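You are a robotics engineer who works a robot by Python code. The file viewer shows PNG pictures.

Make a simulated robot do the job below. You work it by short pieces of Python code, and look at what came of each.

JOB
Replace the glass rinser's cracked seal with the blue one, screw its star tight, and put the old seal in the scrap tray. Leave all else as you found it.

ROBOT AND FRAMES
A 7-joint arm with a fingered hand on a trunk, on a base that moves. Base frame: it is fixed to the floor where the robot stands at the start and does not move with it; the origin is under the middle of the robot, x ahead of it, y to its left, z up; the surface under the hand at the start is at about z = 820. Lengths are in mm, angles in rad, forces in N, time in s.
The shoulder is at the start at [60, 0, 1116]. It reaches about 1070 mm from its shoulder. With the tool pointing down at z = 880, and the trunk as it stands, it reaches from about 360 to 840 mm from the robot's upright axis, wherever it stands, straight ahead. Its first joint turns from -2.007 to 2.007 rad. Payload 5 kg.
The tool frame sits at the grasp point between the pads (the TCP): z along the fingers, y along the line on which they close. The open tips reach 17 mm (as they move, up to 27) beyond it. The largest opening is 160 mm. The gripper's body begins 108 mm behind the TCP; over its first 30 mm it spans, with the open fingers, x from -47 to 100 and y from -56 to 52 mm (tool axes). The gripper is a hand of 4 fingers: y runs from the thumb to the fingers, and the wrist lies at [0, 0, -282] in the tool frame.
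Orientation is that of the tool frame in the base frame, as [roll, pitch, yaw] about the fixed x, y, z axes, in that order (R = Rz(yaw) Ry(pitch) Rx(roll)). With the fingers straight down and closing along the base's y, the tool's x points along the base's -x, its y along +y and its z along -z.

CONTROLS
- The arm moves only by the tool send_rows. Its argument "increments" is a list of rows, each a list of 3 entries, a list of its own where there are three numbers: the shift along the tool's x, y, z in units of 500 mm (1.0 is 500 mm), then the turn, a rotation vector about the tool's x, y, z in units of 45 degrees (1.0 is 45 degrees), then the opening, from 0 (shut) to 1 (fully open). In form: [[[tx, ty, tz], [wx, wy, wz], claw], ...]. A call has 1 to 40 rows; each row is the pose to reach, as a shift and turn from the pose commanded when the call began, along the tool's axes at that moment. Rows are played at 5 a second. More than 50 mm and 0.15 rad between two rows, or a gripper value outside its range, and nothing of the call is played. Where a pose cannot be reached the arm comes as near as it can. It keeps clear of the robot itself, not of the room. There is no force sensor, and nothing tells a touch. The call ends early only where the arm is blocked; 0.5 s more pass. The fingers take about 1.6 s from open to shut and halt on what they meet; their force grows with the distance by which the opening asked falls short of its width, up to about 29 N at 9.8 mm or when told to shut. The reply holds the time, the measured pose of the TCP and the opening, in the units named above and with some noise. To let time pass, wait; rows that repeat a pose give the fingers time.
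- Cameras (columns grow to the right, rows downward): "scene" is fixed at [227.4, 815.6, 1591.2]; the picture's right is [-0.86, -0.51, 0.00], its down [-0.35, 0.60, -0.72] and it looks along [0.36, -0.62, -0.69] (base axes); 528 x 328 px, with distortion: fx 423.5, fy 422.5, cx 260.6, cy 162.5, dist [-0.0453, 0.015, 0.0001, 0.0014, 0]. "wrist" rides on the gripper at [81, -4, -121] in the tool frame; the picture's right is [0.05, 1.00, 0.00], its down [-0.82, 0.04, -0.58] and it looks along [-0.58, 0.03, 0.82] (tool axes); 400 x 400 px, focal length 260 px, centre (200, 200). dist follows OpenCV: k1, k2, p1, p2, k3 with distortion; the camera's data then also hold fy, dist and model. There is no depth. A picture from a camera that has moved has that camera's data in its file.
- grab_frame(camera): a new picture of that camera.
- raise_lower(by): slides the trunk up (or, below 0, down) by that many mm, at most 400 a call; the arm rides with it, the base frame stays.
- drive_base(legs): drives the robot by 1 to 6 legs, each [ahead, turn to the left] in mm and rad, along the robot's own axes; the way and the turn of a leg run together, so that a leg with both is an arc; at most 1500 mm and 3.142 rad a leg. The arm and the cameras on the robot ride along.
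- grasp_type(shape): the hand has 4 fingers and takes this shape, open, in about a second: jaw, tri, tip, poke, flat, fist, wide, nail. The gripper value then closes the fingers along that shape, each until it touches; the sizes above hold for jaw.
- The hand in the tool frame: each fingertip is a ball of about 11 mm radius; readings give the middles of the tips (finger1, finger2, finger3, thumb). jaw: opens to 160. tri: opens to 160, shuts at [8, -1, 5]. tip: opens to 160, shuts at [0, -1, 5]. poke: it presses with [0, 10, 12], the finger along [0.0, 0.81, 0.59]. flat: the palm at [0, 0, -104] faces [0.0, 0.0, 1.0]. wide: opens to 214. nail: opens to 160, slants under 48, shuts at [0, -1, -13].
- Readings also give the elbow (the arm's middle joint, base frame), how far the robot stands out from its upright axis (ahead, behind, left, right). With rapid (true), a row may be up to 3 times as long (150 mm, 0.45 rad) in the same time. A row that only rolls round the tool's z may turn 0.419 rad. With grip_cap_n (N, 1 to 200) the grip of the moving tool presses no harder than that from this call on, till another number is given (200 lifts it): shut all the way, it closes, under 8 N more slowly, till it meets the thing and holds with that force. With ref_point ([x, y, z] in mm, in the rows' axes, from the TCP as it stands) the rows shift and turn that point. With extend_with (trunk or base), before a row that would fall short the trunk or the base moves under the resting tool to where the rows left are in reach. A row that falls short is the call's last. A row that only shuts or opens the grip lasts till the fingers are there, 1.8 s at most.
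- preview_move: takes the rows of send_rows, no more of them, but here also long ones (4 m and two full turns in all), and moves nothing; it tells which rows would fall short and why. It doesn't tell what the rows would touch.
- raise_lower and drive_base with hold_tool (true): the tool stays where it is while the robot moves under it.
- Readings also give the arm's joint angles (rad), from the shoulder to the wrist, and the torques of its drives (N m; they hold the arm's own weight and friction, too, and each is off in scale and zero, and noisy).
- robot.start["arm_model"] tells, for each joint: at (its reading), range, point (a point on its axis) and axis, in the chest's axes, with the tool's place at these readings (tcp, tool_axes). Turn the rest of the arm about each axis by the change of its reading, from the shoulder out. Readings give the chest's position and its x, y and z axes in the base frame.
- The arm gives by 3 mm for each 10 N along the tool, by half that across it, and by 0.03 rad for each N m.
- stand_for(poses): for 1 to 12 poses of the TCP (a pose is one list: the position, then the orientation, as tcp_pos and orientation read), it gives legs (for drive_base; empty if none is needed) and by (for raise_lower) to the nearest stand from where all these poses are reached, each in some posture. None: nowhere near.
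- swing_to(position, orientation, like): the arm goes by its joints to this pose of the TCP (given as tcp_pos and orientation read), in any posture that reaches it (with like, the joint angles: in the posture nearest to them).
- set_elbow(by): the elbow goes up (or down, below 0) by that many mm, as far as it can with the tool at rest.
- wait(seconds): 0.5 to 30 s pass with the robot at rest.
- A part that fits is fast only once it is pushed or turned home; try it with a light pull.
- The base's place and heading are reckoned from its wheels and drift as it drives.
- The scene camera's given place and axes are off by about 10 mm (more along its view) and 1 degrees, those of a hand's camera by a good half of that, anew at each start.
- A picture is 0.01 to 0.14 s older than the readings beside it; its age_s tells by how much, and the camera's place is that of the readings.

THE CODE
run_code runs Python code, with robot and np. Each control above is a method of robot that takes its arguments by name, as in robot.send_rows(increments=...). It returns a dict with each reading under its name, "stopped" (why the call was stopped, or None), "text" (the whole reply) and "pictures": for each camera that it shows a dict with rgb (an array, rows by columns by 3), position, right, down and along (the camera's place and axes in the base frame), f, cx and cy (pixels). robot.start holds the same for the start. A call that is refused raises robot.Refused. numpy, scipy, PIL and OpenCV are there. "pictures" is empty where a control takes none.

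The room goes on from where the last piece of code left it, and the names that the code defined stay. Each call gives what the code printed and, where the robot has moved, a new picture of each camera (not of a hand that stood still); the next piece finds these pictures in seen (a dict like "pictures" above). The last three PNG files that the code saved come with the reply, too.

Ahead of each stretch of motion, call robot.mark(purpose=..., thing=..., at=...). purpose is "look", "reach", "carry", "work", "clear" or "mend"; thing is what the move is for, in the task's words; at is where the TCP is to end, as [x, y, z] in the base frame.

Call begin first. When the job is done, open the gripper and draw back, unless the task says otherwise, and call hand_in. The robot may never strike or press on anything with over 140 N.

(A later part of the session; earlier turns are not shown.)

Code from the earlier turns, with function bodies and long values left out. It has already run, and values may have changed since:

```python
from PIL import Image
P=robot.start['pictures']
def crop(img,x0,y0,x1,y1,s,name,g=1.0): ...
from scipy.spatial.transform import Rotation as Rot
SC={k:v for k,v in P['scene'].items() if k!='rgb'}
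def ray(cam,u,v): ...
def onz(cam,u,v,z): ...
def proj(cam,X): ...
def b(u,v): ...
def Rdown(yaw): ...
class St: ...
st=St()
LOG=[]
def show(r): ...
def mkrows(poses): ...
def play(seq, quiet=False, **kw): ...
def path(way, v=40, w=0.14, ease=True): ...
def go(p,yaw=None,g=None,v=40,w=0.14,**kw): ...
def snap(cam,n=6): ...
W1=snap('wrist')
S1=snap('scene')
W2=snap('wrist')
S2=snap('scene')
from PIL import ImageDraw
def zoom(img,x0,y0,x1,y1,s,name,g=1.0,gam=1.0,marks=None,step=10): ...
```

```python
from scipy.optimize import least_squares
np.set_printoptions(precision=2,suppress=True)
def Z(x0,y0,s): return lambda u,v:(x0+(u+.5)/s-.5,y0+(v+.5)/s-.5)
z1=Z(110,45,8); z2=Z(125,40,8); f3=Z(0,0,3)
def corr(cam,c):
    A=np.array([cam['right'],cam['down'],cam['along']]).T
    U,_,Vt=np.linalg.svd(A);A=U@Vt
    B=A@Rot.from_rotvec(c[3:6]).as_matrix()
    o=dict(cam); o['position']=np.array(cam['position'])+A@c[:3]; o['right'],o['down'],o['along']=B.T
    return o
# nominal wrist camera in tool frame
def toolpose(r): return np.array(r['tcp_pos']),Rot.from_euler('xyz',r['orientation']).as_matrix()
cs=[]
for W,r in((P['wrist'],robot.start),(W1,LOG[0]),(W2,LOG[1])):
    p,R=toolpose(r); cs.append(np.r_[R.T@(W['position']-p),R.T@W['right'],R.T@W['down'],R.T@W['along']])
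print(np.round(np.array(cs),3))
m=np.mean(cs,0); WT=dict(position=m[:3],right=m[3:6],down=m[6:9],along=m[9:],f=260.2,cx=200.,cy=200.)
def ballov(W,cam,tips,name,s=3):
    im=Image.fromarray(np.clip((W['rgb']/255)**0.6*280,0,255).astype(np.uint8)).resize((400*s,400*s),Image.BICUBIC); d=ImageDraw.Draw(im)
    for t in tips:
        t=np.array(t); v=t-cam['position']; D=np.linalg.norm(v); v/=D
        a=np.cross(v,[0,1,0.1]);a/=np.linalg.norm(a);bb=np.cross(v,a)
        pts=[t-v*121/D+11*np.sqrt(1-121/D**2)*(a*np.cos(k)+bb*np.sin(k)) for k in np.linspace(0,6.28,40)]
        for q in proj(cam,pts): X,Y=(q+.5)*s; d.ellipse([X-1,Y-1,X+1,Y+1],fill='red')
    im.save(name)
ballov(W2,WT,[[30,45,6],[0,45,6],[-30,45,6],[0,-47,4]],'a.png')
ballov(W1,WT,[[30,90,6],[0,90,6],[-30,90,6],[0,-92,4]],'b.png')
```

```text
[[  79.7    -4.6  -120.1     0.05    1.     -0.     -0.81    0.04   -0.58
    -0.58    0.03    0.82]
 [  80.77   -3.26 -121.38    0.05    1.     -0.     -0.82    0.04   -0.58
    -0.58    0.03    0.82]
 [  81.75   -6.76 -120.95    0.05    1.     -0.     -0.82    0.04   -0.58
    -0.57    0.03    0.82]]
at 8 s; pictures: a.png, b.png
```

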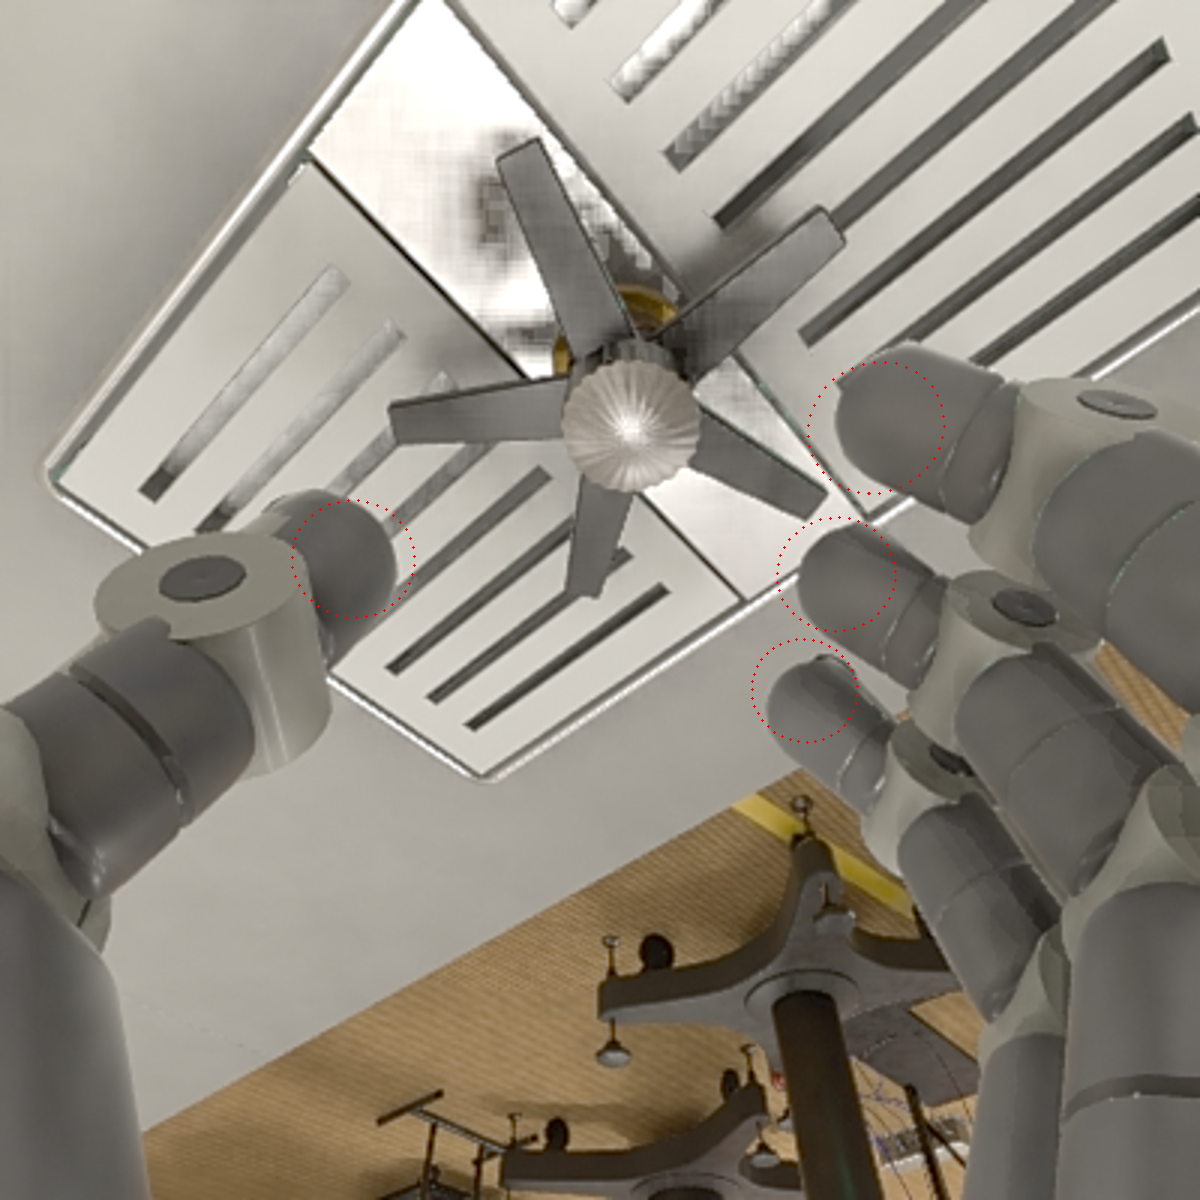

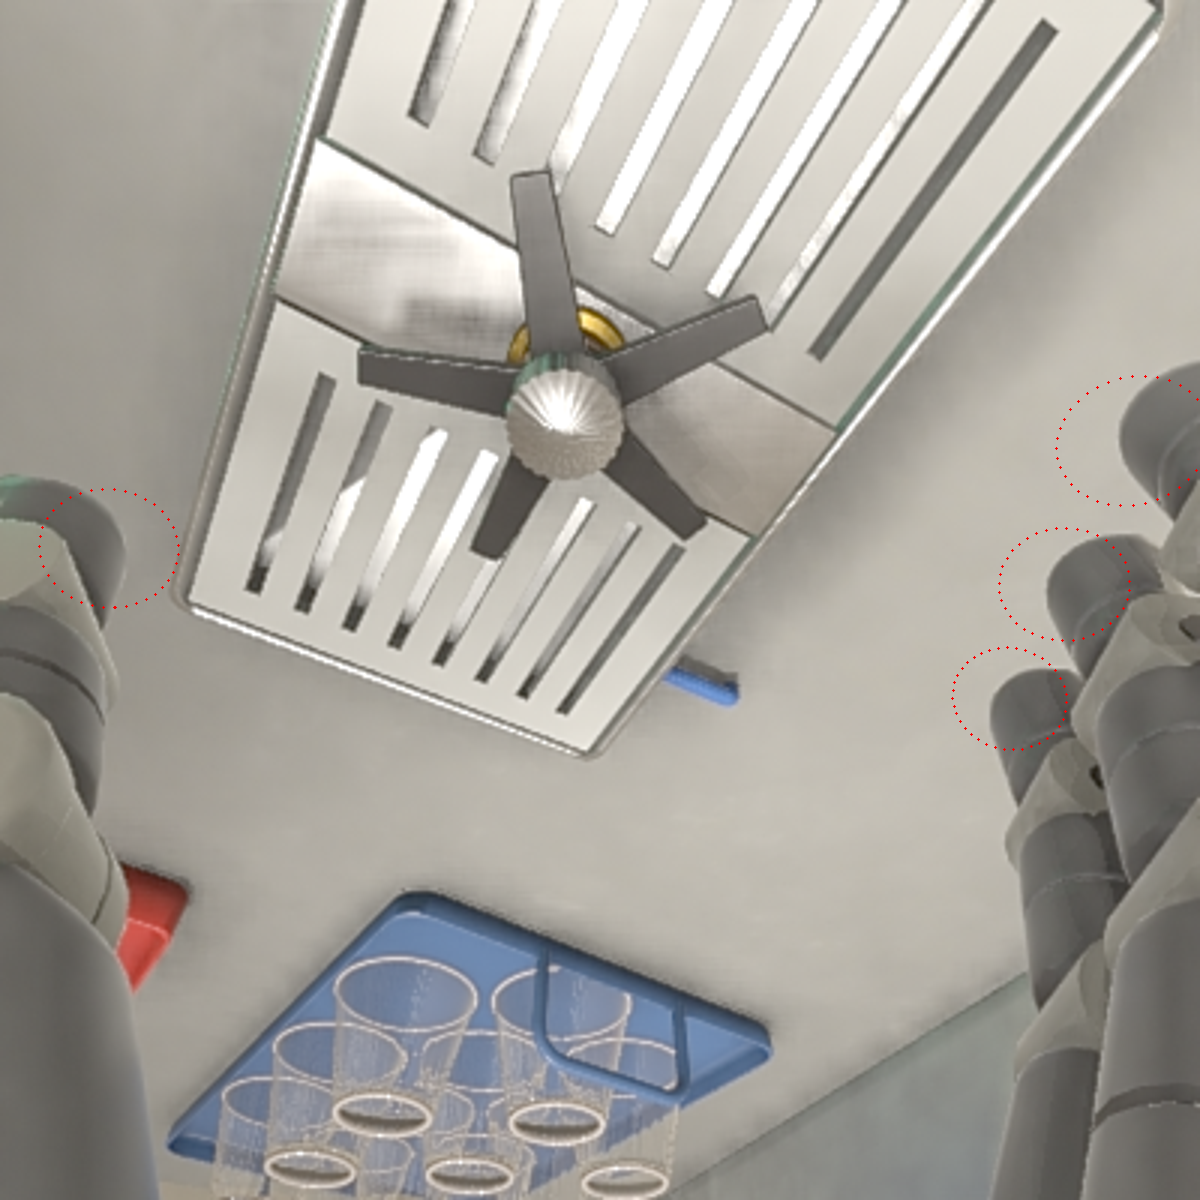

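```python
obsW1s={('p',1,'i'):(419,122),('p',2,'i'):(484,159),('p',4,'i'):(604,231),('p',5,'i'):(661,264),('p',6,'i'):(715,294),('p',8,'i'):(815,356),('p',8,'o'):(1049,25),
('m',1,'i'):(327,374),('m',1,'o'):(254,593),('m',2,'i'):(383,404),('m',2,'o'):(303,611),('m',3,'i'):(438,429),('m',3,'o'):(350,630),('m',4,'i'):(489,452),('m',4,'o'):(396,648),('m',5,'o'):(440,665),('m',6,'i'):(587,500),('m',6,'o'):(482,681),('m',7,'i'):(634,524),('m',7,'o'):(524,697),('m',8,'i'):(679,546),('m',8,'o'):(563,713)}
obsW2s={('p',8,'i'):(340,274),('p',8,'o'):(148,495),('p',7,'i'):(397,328),('p',4,'i'):(546,471),('p',2,'i'):(630,553),('p',1,'i'):(665,589),('p',1,'o'):(470,727),('p',2,'o'):(433,699),('p',3,'o'):(391,670),
('m',8,'i'):(563,20),('m',7,'i'):(620,92),('m',6,'i'):(673,162),('m',5,'i'):(717,222),('m',3,'i'):(804,341),('m',3,'o'):(1164,48),('m',2,'o'):(1192,122)}
obsS={('m',8-i,'o'):p for i,p in enumerate([(685,233),(723,254),(763,272),(803,293),(845,313),(887,334),(930,354),(974,375)])}
obsS.update({('p',8-i,'o'):p for i,p in enumerate([(254,624),(295,649),(338,674),(383,701),(426,727),(470,755),(516,783),(563,811)])})
obsS.update({('m',1,'i'):(845,515),('p',8,'i'):(415,474),('p',7,'i'):(458,496),('p',5,'i'):(544,544),('p',4,'i'):(587,568),('p',3,'i'):(630,592),('p',2,'i'):(675,618),('p',1,'i'):(721,643)})
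tipsW1={0:[(484,110),(584,98)],1:[(1133,437),(1168,516)],2:[(1006,1033),(947,1082)],3:[(450,1133),(375,1105)],4:[(76,660),(78,580)]}
tipsW2={2:[(326,112),(436,52)],3:[(1190,240),(1256,328)],4:[(1208,997),(1150,1070)],0:[(597,1277),(508,1262)],1:[(57,864),(38,770)]}
balls=[([30,45,6],[(836,415),(860,465),(848,378)]),([0,45,6],[(798,580),(815,620),(812,543)]),([-30,45,6],[(767,708),(782,745),(780,677)]),([0,-47,4],[(397,565),(380,515),(385,605)]),
([30,90,6],[(1119,435),(1135,480),(1140,392)]),([0,90,6],[(1047,595),(1060,630),(1065,556)]),([-30,90,6],[(990,718),(1000,750),(1005,686)]),([0,-92,4],[(125,555),(110,512),(115,595)])]
def slot(x,k):
    cx,cy,th,zt,pp,a,bb=x; l=np.array([(k[1]-4.5)*pp,(1 if k[0]=='p' else -1)*(a if k[2]=='i' else bb)])
    c,s=np.cos(th),np.sin(th); return np.array([cx+c*l[0]-s*l[1],cy+s*l[0]+c*l[1],zt])
def res(x,parts=False):
    cw,csn,rin,star,rb=x[:6],x[6:12],x[12:19],x[19:29],x[29]
    a,b2,s=corr(W1,cw),corr(W2,cw),corr(SC,csn); out=[]
    for cam,obs,f in((a,obsW1s,f3),(b2,obsW2s,f3),(s,obsS,b)):
        out.append((proj(cam,[slot(rin,k) for k in obs])-np.array([f(*p) for p in obs.values()])).ravel()/0.6)
    sx,sy,sz,sr,ph,hw,hz,hr,_,_=star
    for cam,obs,f in((a,tipsW1,z1),(b2,tipsW2,z2)):
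        X=[];U=[]
        for k,(p,q) in obs.items():
            an=ph-k*2*np.pi/5; e=np.array([np.cos(an),np.sin(an),0]); n=np.array([-e[1],e[0],0]); c=np.array([sx,sy,sz])+sr*e
            X+=[c+hw*n,c-hw*n];U+=[f(*p),f(*q)]
        out.append((proj(cam,X)-U).ravel()/0.6)
    o=[]
    for cam,c,hwid in((a,z1(628,773),19.6),(b2,z2(683,817),23.2)):
        pts=proj(cam,[[sx+hr*np.cos(t),sy+hr*np.sin(t),hz] for t in np.linspace(0,2*np.pi,60)])
        o+=list(((pts.max(0)+pts.min(0))/2-c)/0.5)+[((pts[:,0].max()-pts[:,0].min())/2-hwid)/0.3]
    out.append(np.array(o))
    wt=corr(WT,cw);o=[]
    for c,ps in balls:
        for p in ps:
            oo,r=ray(wt,*f3(*p)); o.append((np.linalg.norm(np.cross(np.array(c)-oo,r))-rb)/0.8)
    out.append(np.array(o))
    out.append(np.r_[cw[:3]/[5,5,10],cw[3:]/0.01,csn[:3]/[10,10,20],csn[3:]/0.017,(rb-11)/0.5,star[8:]])
    return out if parts else np.concatenate(out)
x0=np.r_[np.zeros(12),484,143,-0.14,845,18,35,125,485,142,880,55,2.0,5,890,16,0,0,11]
sol=least_squares(res,x0,loss='soft_l1');x=sol.x
np.set_printoptions(precision=3,suppress=True)
print('cw',x[:6],'\ncs',x[6:12],'\nrinser',x[12:19],'\nstar',x[19:27],'rb',x[29])
print([np.sqrt(np.mean(o**2)).round(2) for o in res(x,True)])
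print(np.sqrt(np.diag(np.linalg.inv(sol.jac.T@sol.jac))))
CW=x[:6].copy();CS=x[6:12].copy();RIN=x[12:19].copy();STAR=x[19:27].copy()
ballov(W2,corr(WT,CW),[[30,45,6],[0,45,6],[-30,45,6],[0,-47,4]],'a.png')
```

```text
cw [-0.095 -2.405 17.8   -0.001  0.004  0.004] 
cs [-2.169  3.485  2.569  0.01   0.011  0.016] 
rinser [479.95  133.636  -0.174 846.951  17.929  37.704 128.33 ] 
star [479.969 133.752 876.714  55.095   2.023   4.37  892.414  14.853] rb 11.020089701210798
[np.float64(0.7), np.float64(0.85), np.float64(0.27), np.float64(0.59), np.float64(0.51), np.float64(0.23), np.float64(1.12), np.float64(0.61)]
[0.653 0.733 0.98  0.003 0.004 0.005 6.95  6.81  9.271 0.007 0.007 0.007
 0.139 0.117 0.006 1.687 0.154 0.334 1.075 0.143 0.118 1.416 0.466 0.006
 0.119 1.42  0.194 1.    1.    0.348]
at 8 s; pictures: a.png
```

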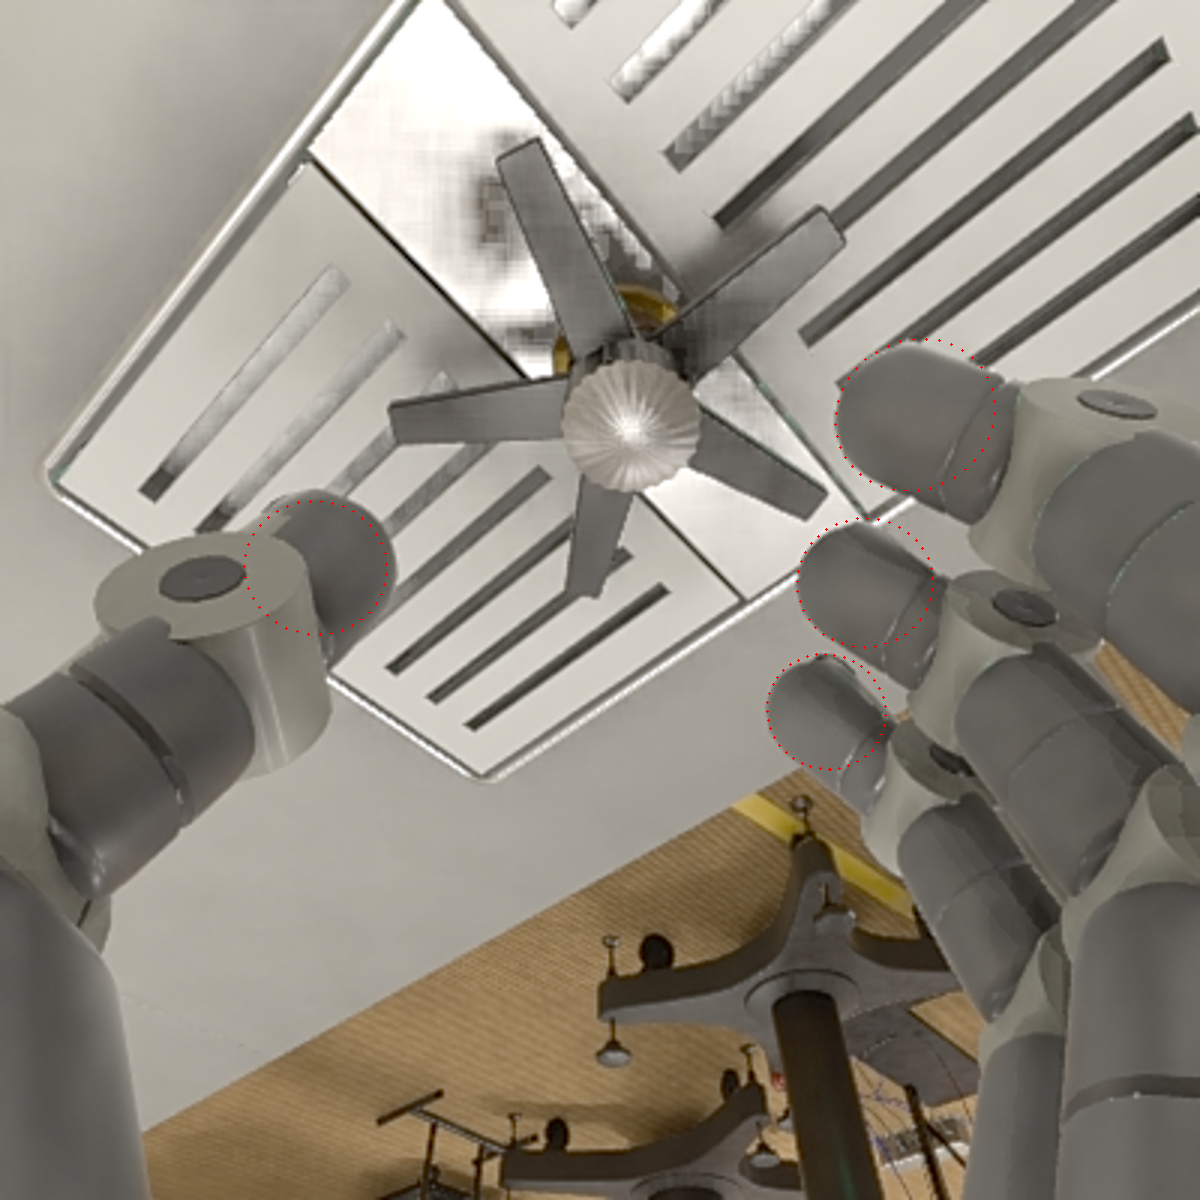

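```python
robot.mark(purpose='reach',thing="glass rinser's star",at=[480,134,892])
r=robot.grasp_type(shape='tri'); show(r); st.g=1.0
def wsnap(n=6): return corr(snap('wrist',n),CW)
SCc=corr(SC,CS)
print('blue',onz(SCc,*b(148,143),830))
print('tray',[onz(SCc,u/3,v/3,845) for u,v in [(1250,305),(1322,340),(1258,395),(1185,358)]])
print(robot.preview_move(increments=mkrows([([480,133.7,892],Rdown(-4.574),0.3)]))['text'])
```

```text
t 8.8 stop None tcp [479.4, 142.7, 944.4] ori [3.139, 0.001, -0.957] w 159.3
 q [-0.695, 0.288, -0.41, 2.098, -0.082, 0.918, 2.471] tq [-1.78, -17.6, -2.48, -8.45, -0.38, -0.32, 0.25]
 tips [[29.9, 89.2, 6.7], [-0.1, 89.5, 7.6], [-30.0, 122.1, -12.4], [-0.9, -91.2, 5.6]]
blue [738.265  31.383 830.   ]
tray [array([ 335.018, -327.692,  845.   ]), array([ 258.476, -303.485,  845.   ]), array([ 292.204, -187.544,  845.   ]), array([ 367.446, -209.445,  845.   ])]
every row is in reach
fingertips at the last pose, as now bent (base frame): [[396.0, 92.0, 885.0], [392.0, 121.0, 885.0], [355.0, 147.0, 904.0], [570.0, 146.0, 887.0]]
at 9 s; pictures: scene, wrist
```

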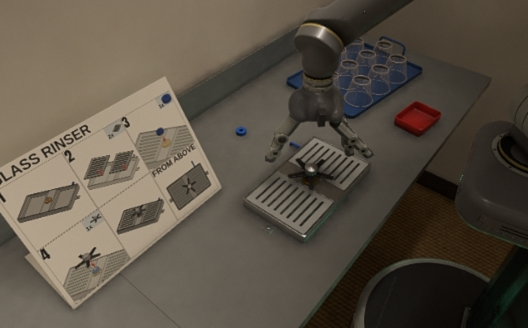

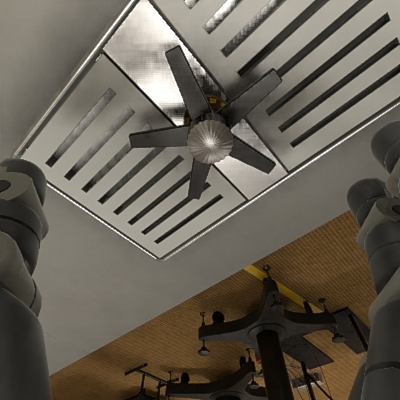

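```python
C=np.array([480.0,133.7,0])
def tcp_for(c,yaw,off): return np.array(c,float)-Rdown(yaw)@np.array(off,float)
y0=-4.574
r=go(tcp_for(C+[0,0,915],y0,[8,-1,0]),y0,0.3,v=15,w=0.12)
def tipsavg(n=8):
    rs=[robot.grab_frame(camera='scene') for i in range(n)]
    return rs
rs=tipsavg(); print(rs[0].keys())
W3=wsnap(); crop(W3['rgb'],0,0,400,400,3,'a.png',1.4)
```

```text
t 10.4 stop None tcp [477.3, 140.6, 915.9] ori [3.138, 0.0, -1.432] w 79.2
 q [-0.759, 0.353, -0.49, 2.122, 0.03, 0.845, 2.889] tq [-1.44, -18.03, -3.05, -7.66, -0.44, -0.42, 0.21]
 tips [[30.2, 42.2, 5.2], [0.3, 43.5, 5.6], [-29.0, 121.2, -10.0], [-0.4, -58.8, 5.1]]
dict_keys(['stopped', 'text', 'taken', 'pictures'])
at 11 s; pictures: scene, wrist, a.png
```

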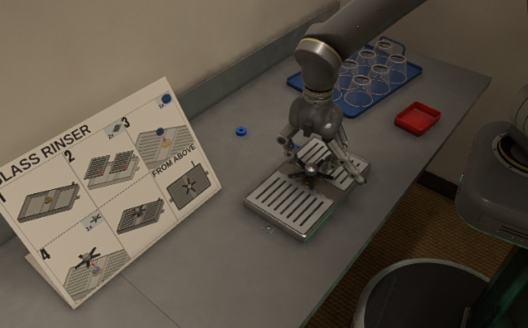

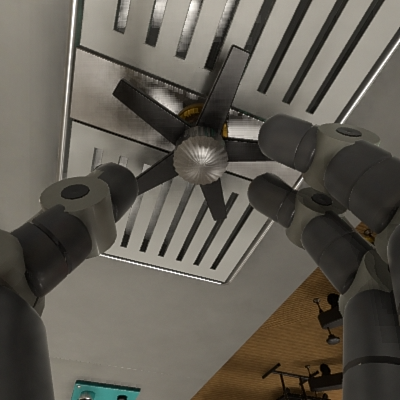

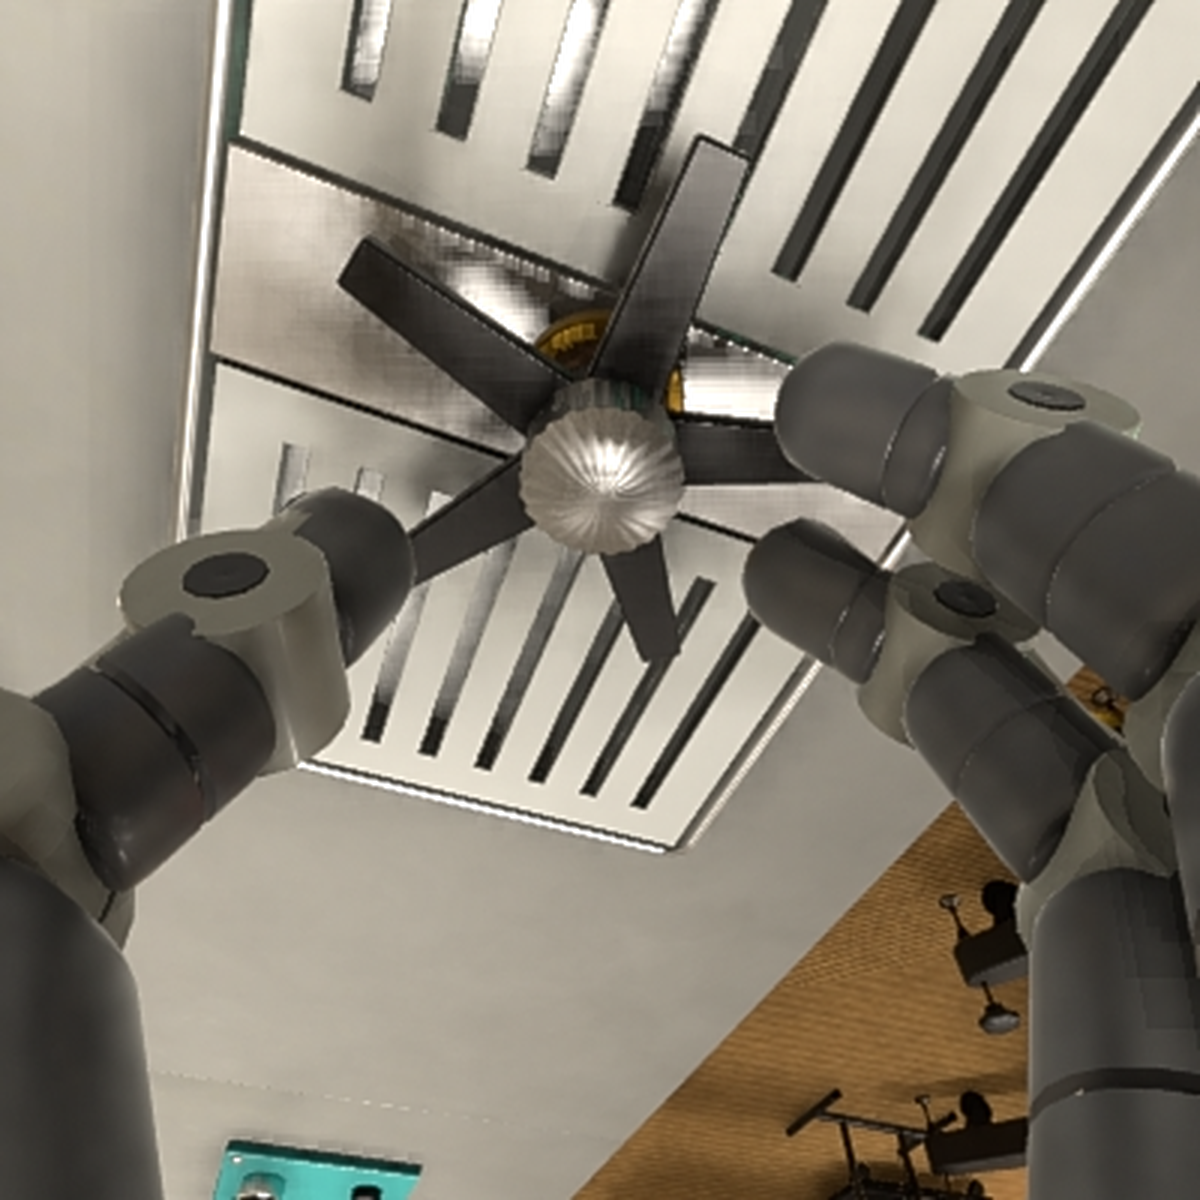

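```python
def overlay(W,pts,name,box=(0,0,400,400),s=3,g=1.2,gam=0.7):
    zoom(W['rgb'],*box,s,name,g,gam,marks=proj(W,pts),step=20)
def circ(c,r,n=40): return [np.array(c)+[r*np.cos(t),r*np.sin(t),0] for t in np.linspace(0,2*np.pi,n,endpoint=False)]
def starpts(c,ph,dz=0):
    X=circ([c[0],c[1],892.4+dz],14.9)
    for k in range(5):
        an=ph-k*2*np.pi/5; e=np.array([np.cos(an),np.sin(an),0]); n=np.array([-e[1],e[0],0]); q=np.array([c[0],c[1],876.7+dz])+55.1*e
        X+=[q+4.4*n,q-4.4*n]
    return X
overlay(W3,starpts(C,2.023)+circ([480,133.7,876.7],14.9),'a.png',(100,30,300,230),6)
for y in(-4.888,-4.8):
    print(robot.preview_move(increments=mkrows([(tcp_for(C+[0,0,885],y,[8,-1,5]),Rdown(y),0.3)]))['text'])
```

```text
every row is in reach
fingertips at the last pose, as now bent (base frame): [[441.0, 118.0, 883.0], [446.0, 148.0, 883.0], [367.0, 192.0, 901.0], [522.0, 134.0, 885.0]]
every row is in reach
fingertips at the last pose, as now bent (base frame): [[442.0, 115.0, 883.0], [445.0, 145.0, 883.0], [362.0, 182.0, 901.0], [522.0, 138.0, 885.0]]
at 11 s; pictures: scene, wrist, a.png
```

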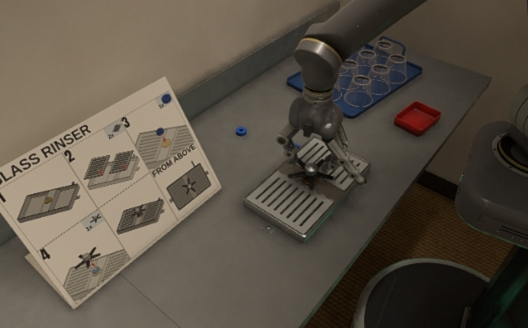

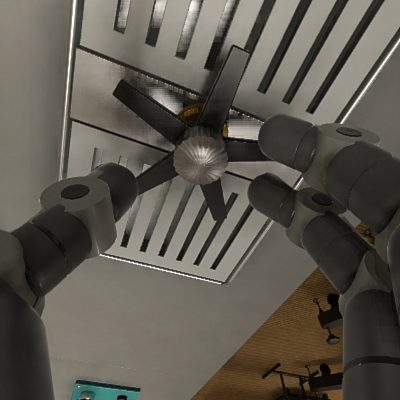

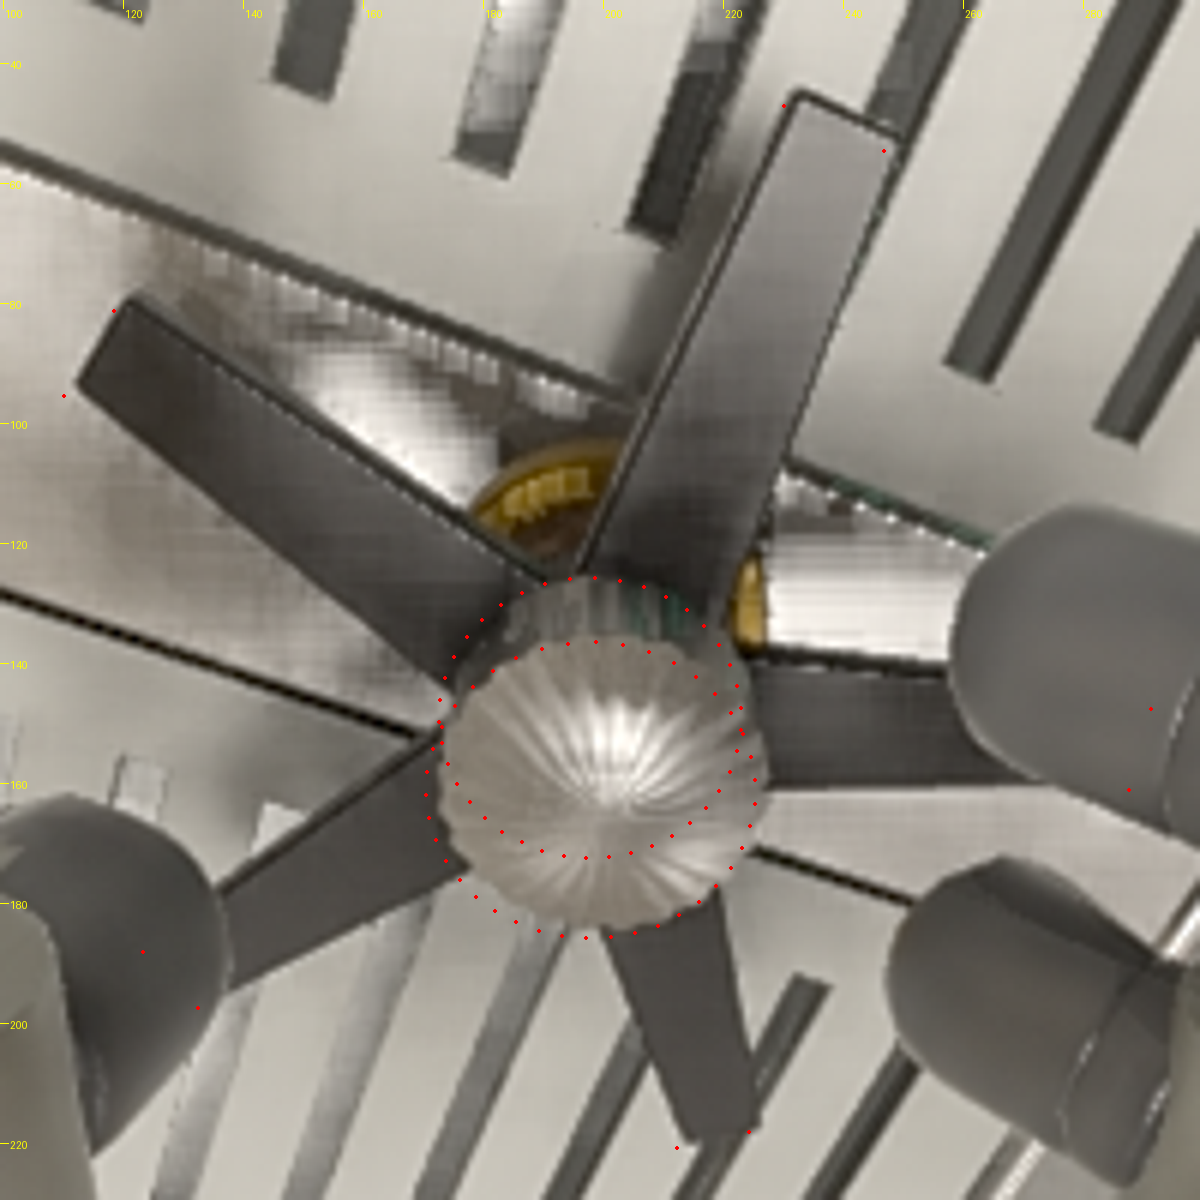

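```python
C=np.array([479.7,133.5,0]); y0=-4.888; OFF=np.array([8,-1,0.])
p1=tcp_for(C+[0,0,903],y0,OFF); p2=tcp_for(C+[0,0,892.3],y0,OFF)
seq=path([(p1,y0,0.26),(p2,y0,0.26)],v=7,w=0.1)
r=play(seq)
r=play([(p2,y0,0.0)])
W4=wsnap(); crop(W4['rgb'],0,0,400,400,3,'a.png',1.4); S4=snap('scene'); crop(S4['rgb'],260,110,380,220,8,'b.png',1.6)
```

```text
t 12.7 stop None tcp [480.3, 142.1, 894.6] ori [3.138, -0.003, -1.75] w 41.8
 q [-1.018, 0.489, -0.803, 2.124, 0.297, 0.862, 2.967] tq [-1.1, -15.09, -4.5, -6.75, -0.09, -0.58, 0.24]
 tips [[30.3, 29.9, 6.1], [-0.6, 30.3, 5.5], [-29.7, 122.6, -12.0], [-0.2, -33.7, 3.7]]
t 14.0 stop None tcp [480.6, 142.1, 894.4] ori [3.135, -0.007, -1.748] w 25.5
 q [-1.019, 0.492, -0.803, 2.119, 0.293, 0.867, 2.967] tq [-1.43, -15.82, -4.6, -6.25, -0.11, -0.1, 0.32]
 tips [[29.1, 26.4, 5.2], [0.0, 22.2, 5.4], [-30.2, 122.9, -14.0], [-0.7, -22.9, 4.5]]
at 14 s; pictures: scene, wrist, a.png, b.png
```

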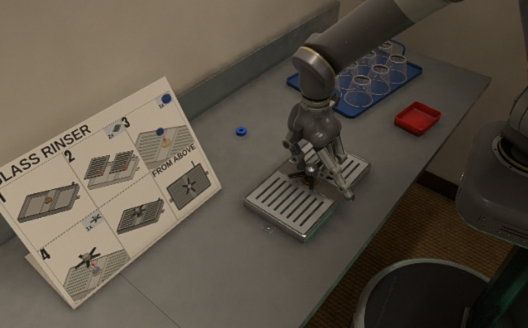

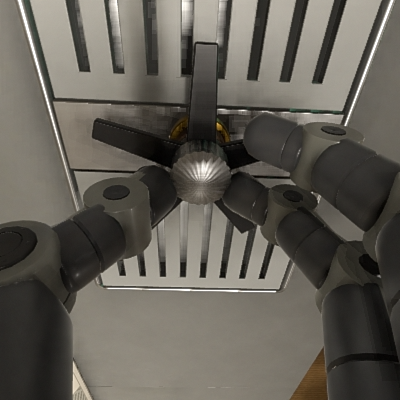

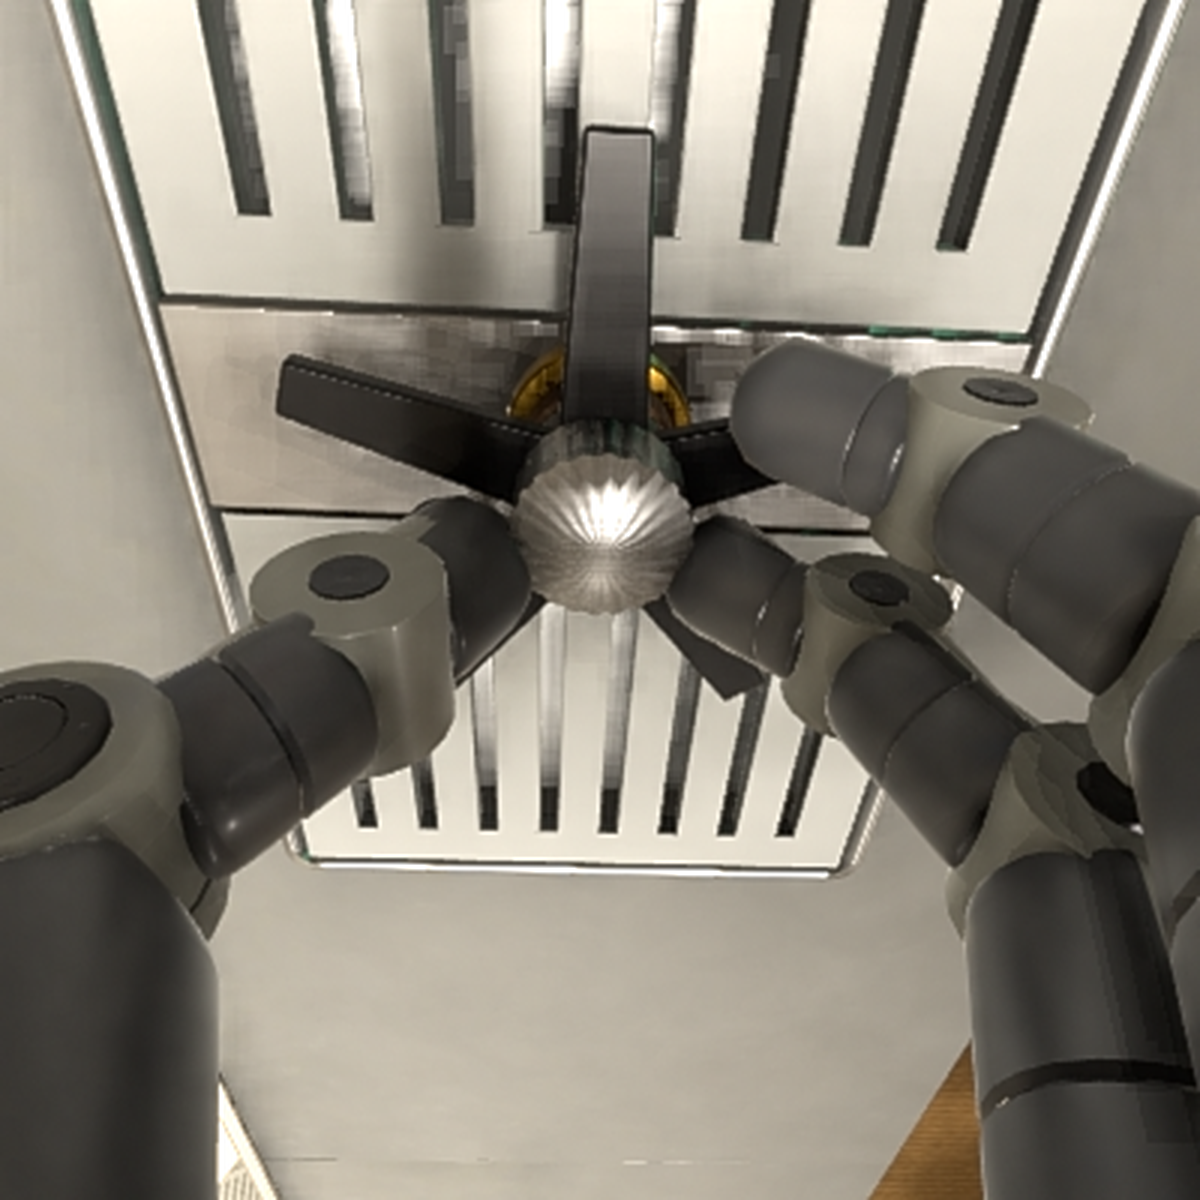

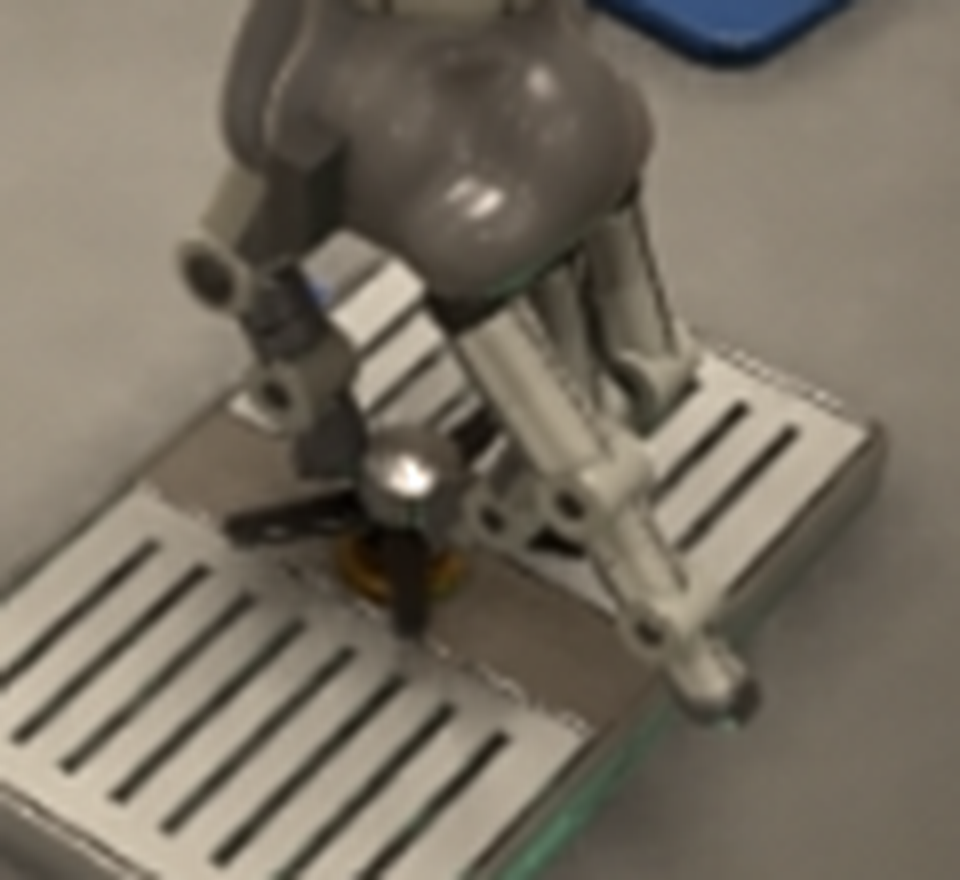

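```python
def turn(y1,z1,w=0.14,off=None,g=0.0,c=None,ease=True):
    off=OFF if off is None else off; c=C if c is None else c
    ya,za=st.yaw,st.p[2]; n=int(np.ceil(abs(y1-ya)/w))+(1 if ease else 0)
    sp=np.ones(n)
    if ease and n>2: sp[0]=sp[-1]=0.5
    t=np.cumsum(sp)/sp.sum()
    return [(tcp_for([c[0],c[1],za+(z1-za)*k],ya+(y1-ya)*k,off),ya+(y1-ya)*k,g) for k in t]
def hubfit(W,uv,z=892.4):
    X=onz(W,*uv,z); return X
print('hub',hubfit(W4,f3(603,533)))
robot.mark(purpose='work',thing="glass rinser's star",at=[float(v) for v in tcp_for(C+[0,0,896],1.3,OFF)])
r=play(turn(-4.1,894.8,w=0.12))
W5=wsnap(); crop(W5['rgb'],0,0,400,400,3,'a.png',1.4)
```

```text
hub [479.354 132.346 892.4  ]
t 16.1 stop None tcp [476.0, 142.5, 893.8] ori [3.138, -0.005, -0.959] w 20.1
 q [-0.923, 0.433, -0.677, 2.14, 0.201, 0.815, 2.286] tq [-0.83, -17.06, -6.02, -5.23, -0.98, -0.21, 0.22]
 tips [[30.1, 11.4, 0.5], [0.2, 23.0, 7.1], [-30.1, 101.4, 2.4], [0.7, -20.3, 3.1]]
at 16 s; pictures: scene, wrist, a.png
```

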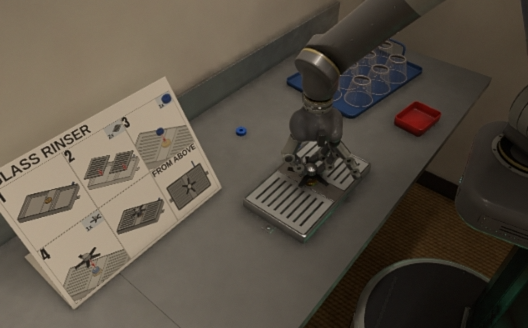

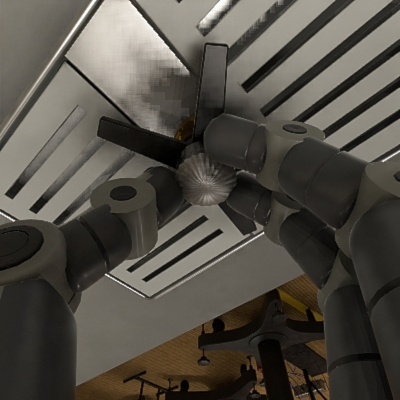

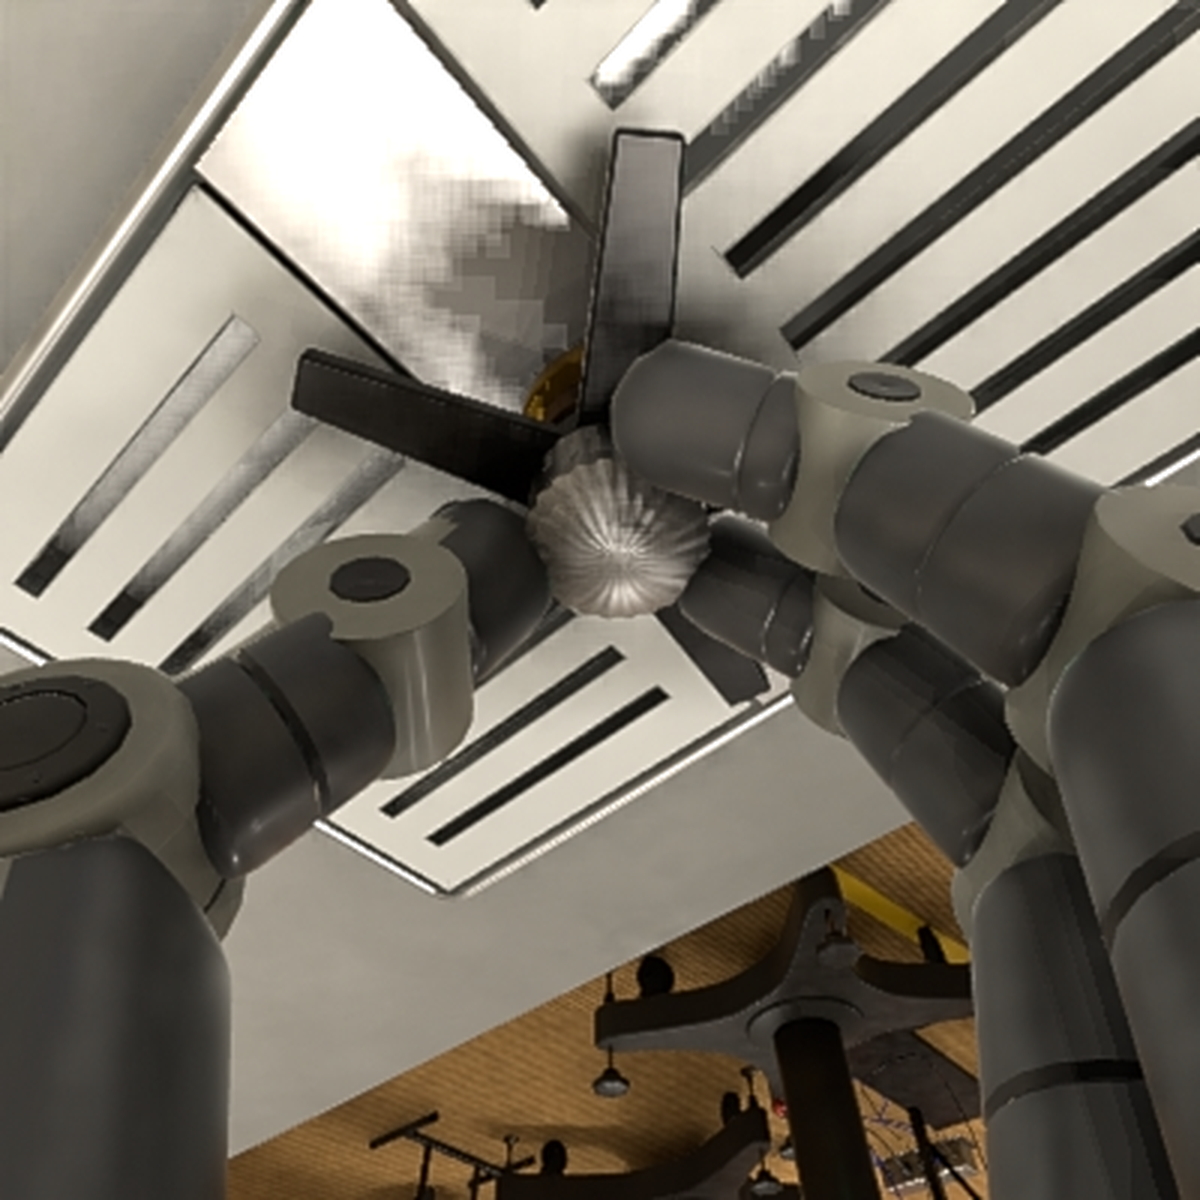

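```python
WTc=corr(WT,CW)
def intool(uv,zt):
    o,r=ray(WTc,*uv); return o+r*(zt-o[2])/r[2]
print(WTc['position'])
print('hub in tool W4',intool(f3(603,533),2.0),' W5',intool(f3(620,538),1.0), hubfit(W5,f3(620,538),892.8))
OFF=np.array([8.0,1.5,0])
r=play(turn(-1.4,896.0,w=0.2))
W6=wsnap(); crop(W6['rgb'],0,0,400,400,3,'a.png',1.4)
print('cmd',st.p)
```

```text
[  72.441   -4.513 -104.886]
hub in tool W4 [ 9.992 -0.246  2.   ]  W5 [9.797 2.433 1.   ] [479.402 131.732 892.8  ]
t 19.5 stop None tcp [477.7, 124.1, 895.0] ori [3.139, -0.001, 1.745] w 19.9
 q [-0.342, 0.342, -0.059, 2.154, -0.162, 0.749, -0.106] tq [-1.14, -20.74, -1.05, -10.67, -0.16, -1.63, 0.22]
 tips [[30.1, 11.4, 0.5], [0.2, 23.0, 7.1], [-29.7, 97.0, 3.4], [0.7, -20.3, 3.1]]
cmd [479.582 125.361 896.   ]
at 20 s; pictures: scene, wrist, a.png
```

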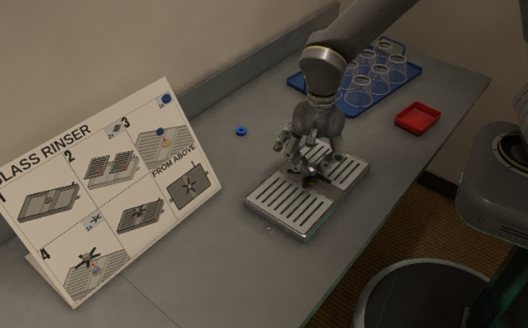

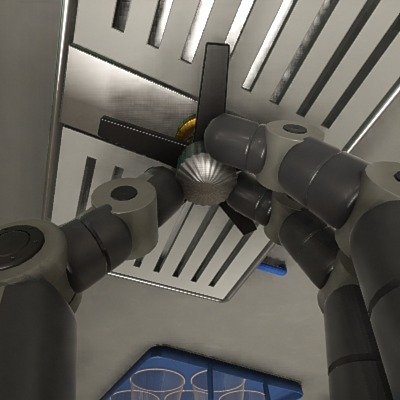

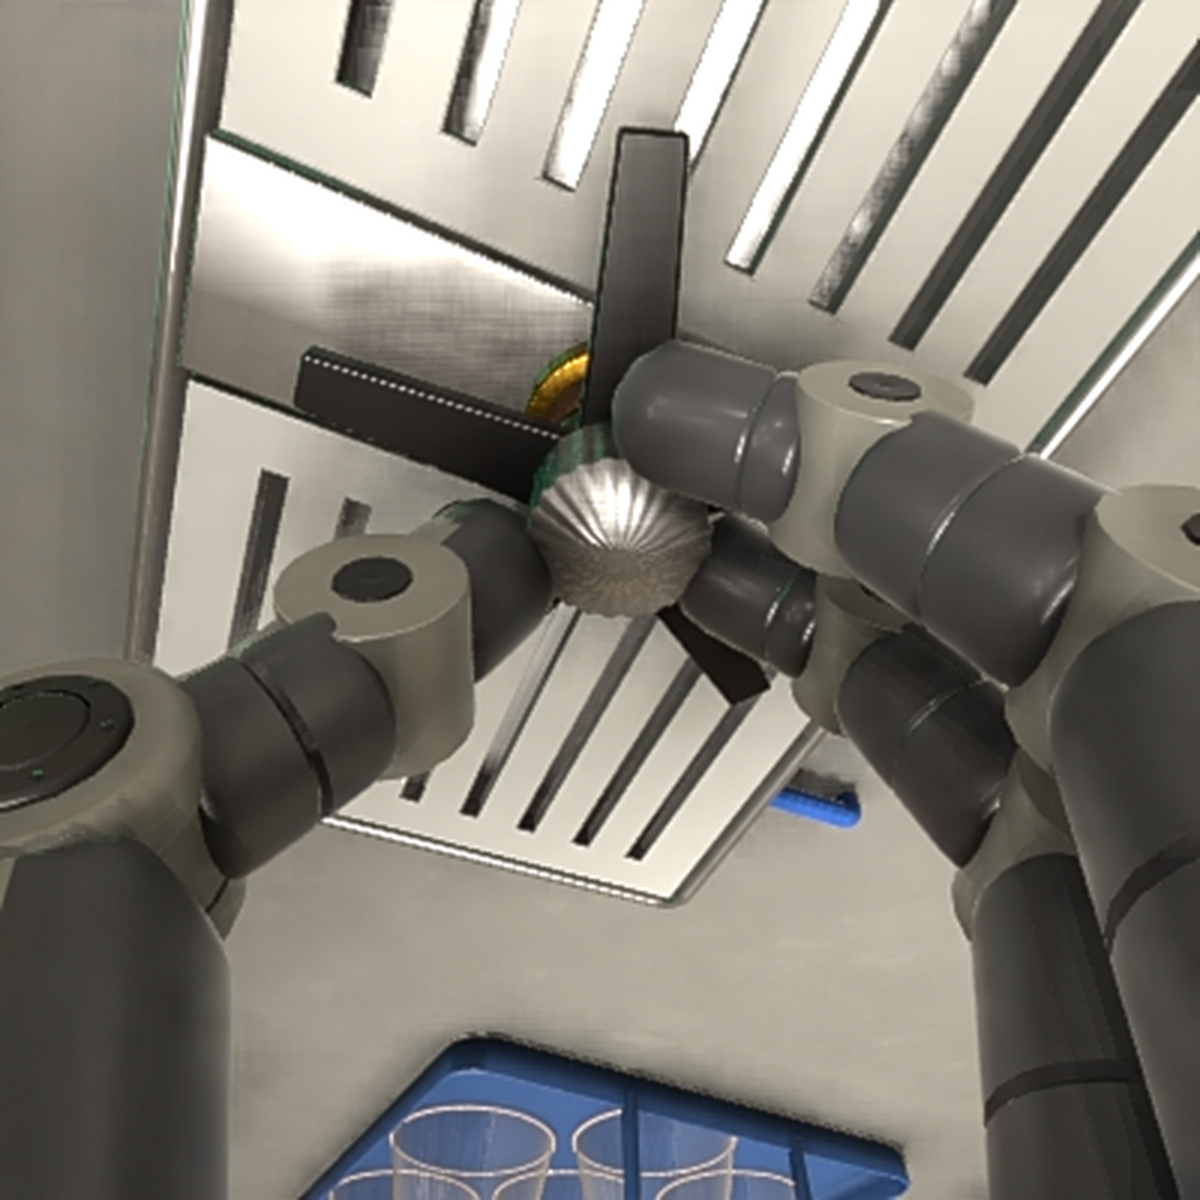

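```python
OFF=np.array([9.2,2.6,0]); C=np.array([479.2,133.5,0])
r=play(turn(1.40,899.0,w=0.2))
W7=wsnap(); crop(W7['rgb'],0,0,400,400,3,'a.png',1.4)
print('cmd',st.p)
S7=snap('scene'); crop(S7['rgb'],260,110,380,220,8,'b.png',1.6)
```

```text
t 23.0 stop None tcp [484.6, 139.9, 895.4] ori [3.136, 0.002, -1.739] w 18.4
 q [0.161, 0.414, 0.55, 2.115, -0.538, 0.812, -2.578] tq [-1.23, -21.59, 2.04, -10.26, -0.53, -0.78, 0.22]
 tips [[29.5, 10.6, 1.8], [0.3, 24.1, 6.8], [-30.2, 95.8, 4.9], [-0.9, -19.1, 2.9]]
cmd [483.326 142.124 899.   ]
at 23 s; pictures: scene, wrist, a.png, b.png
```

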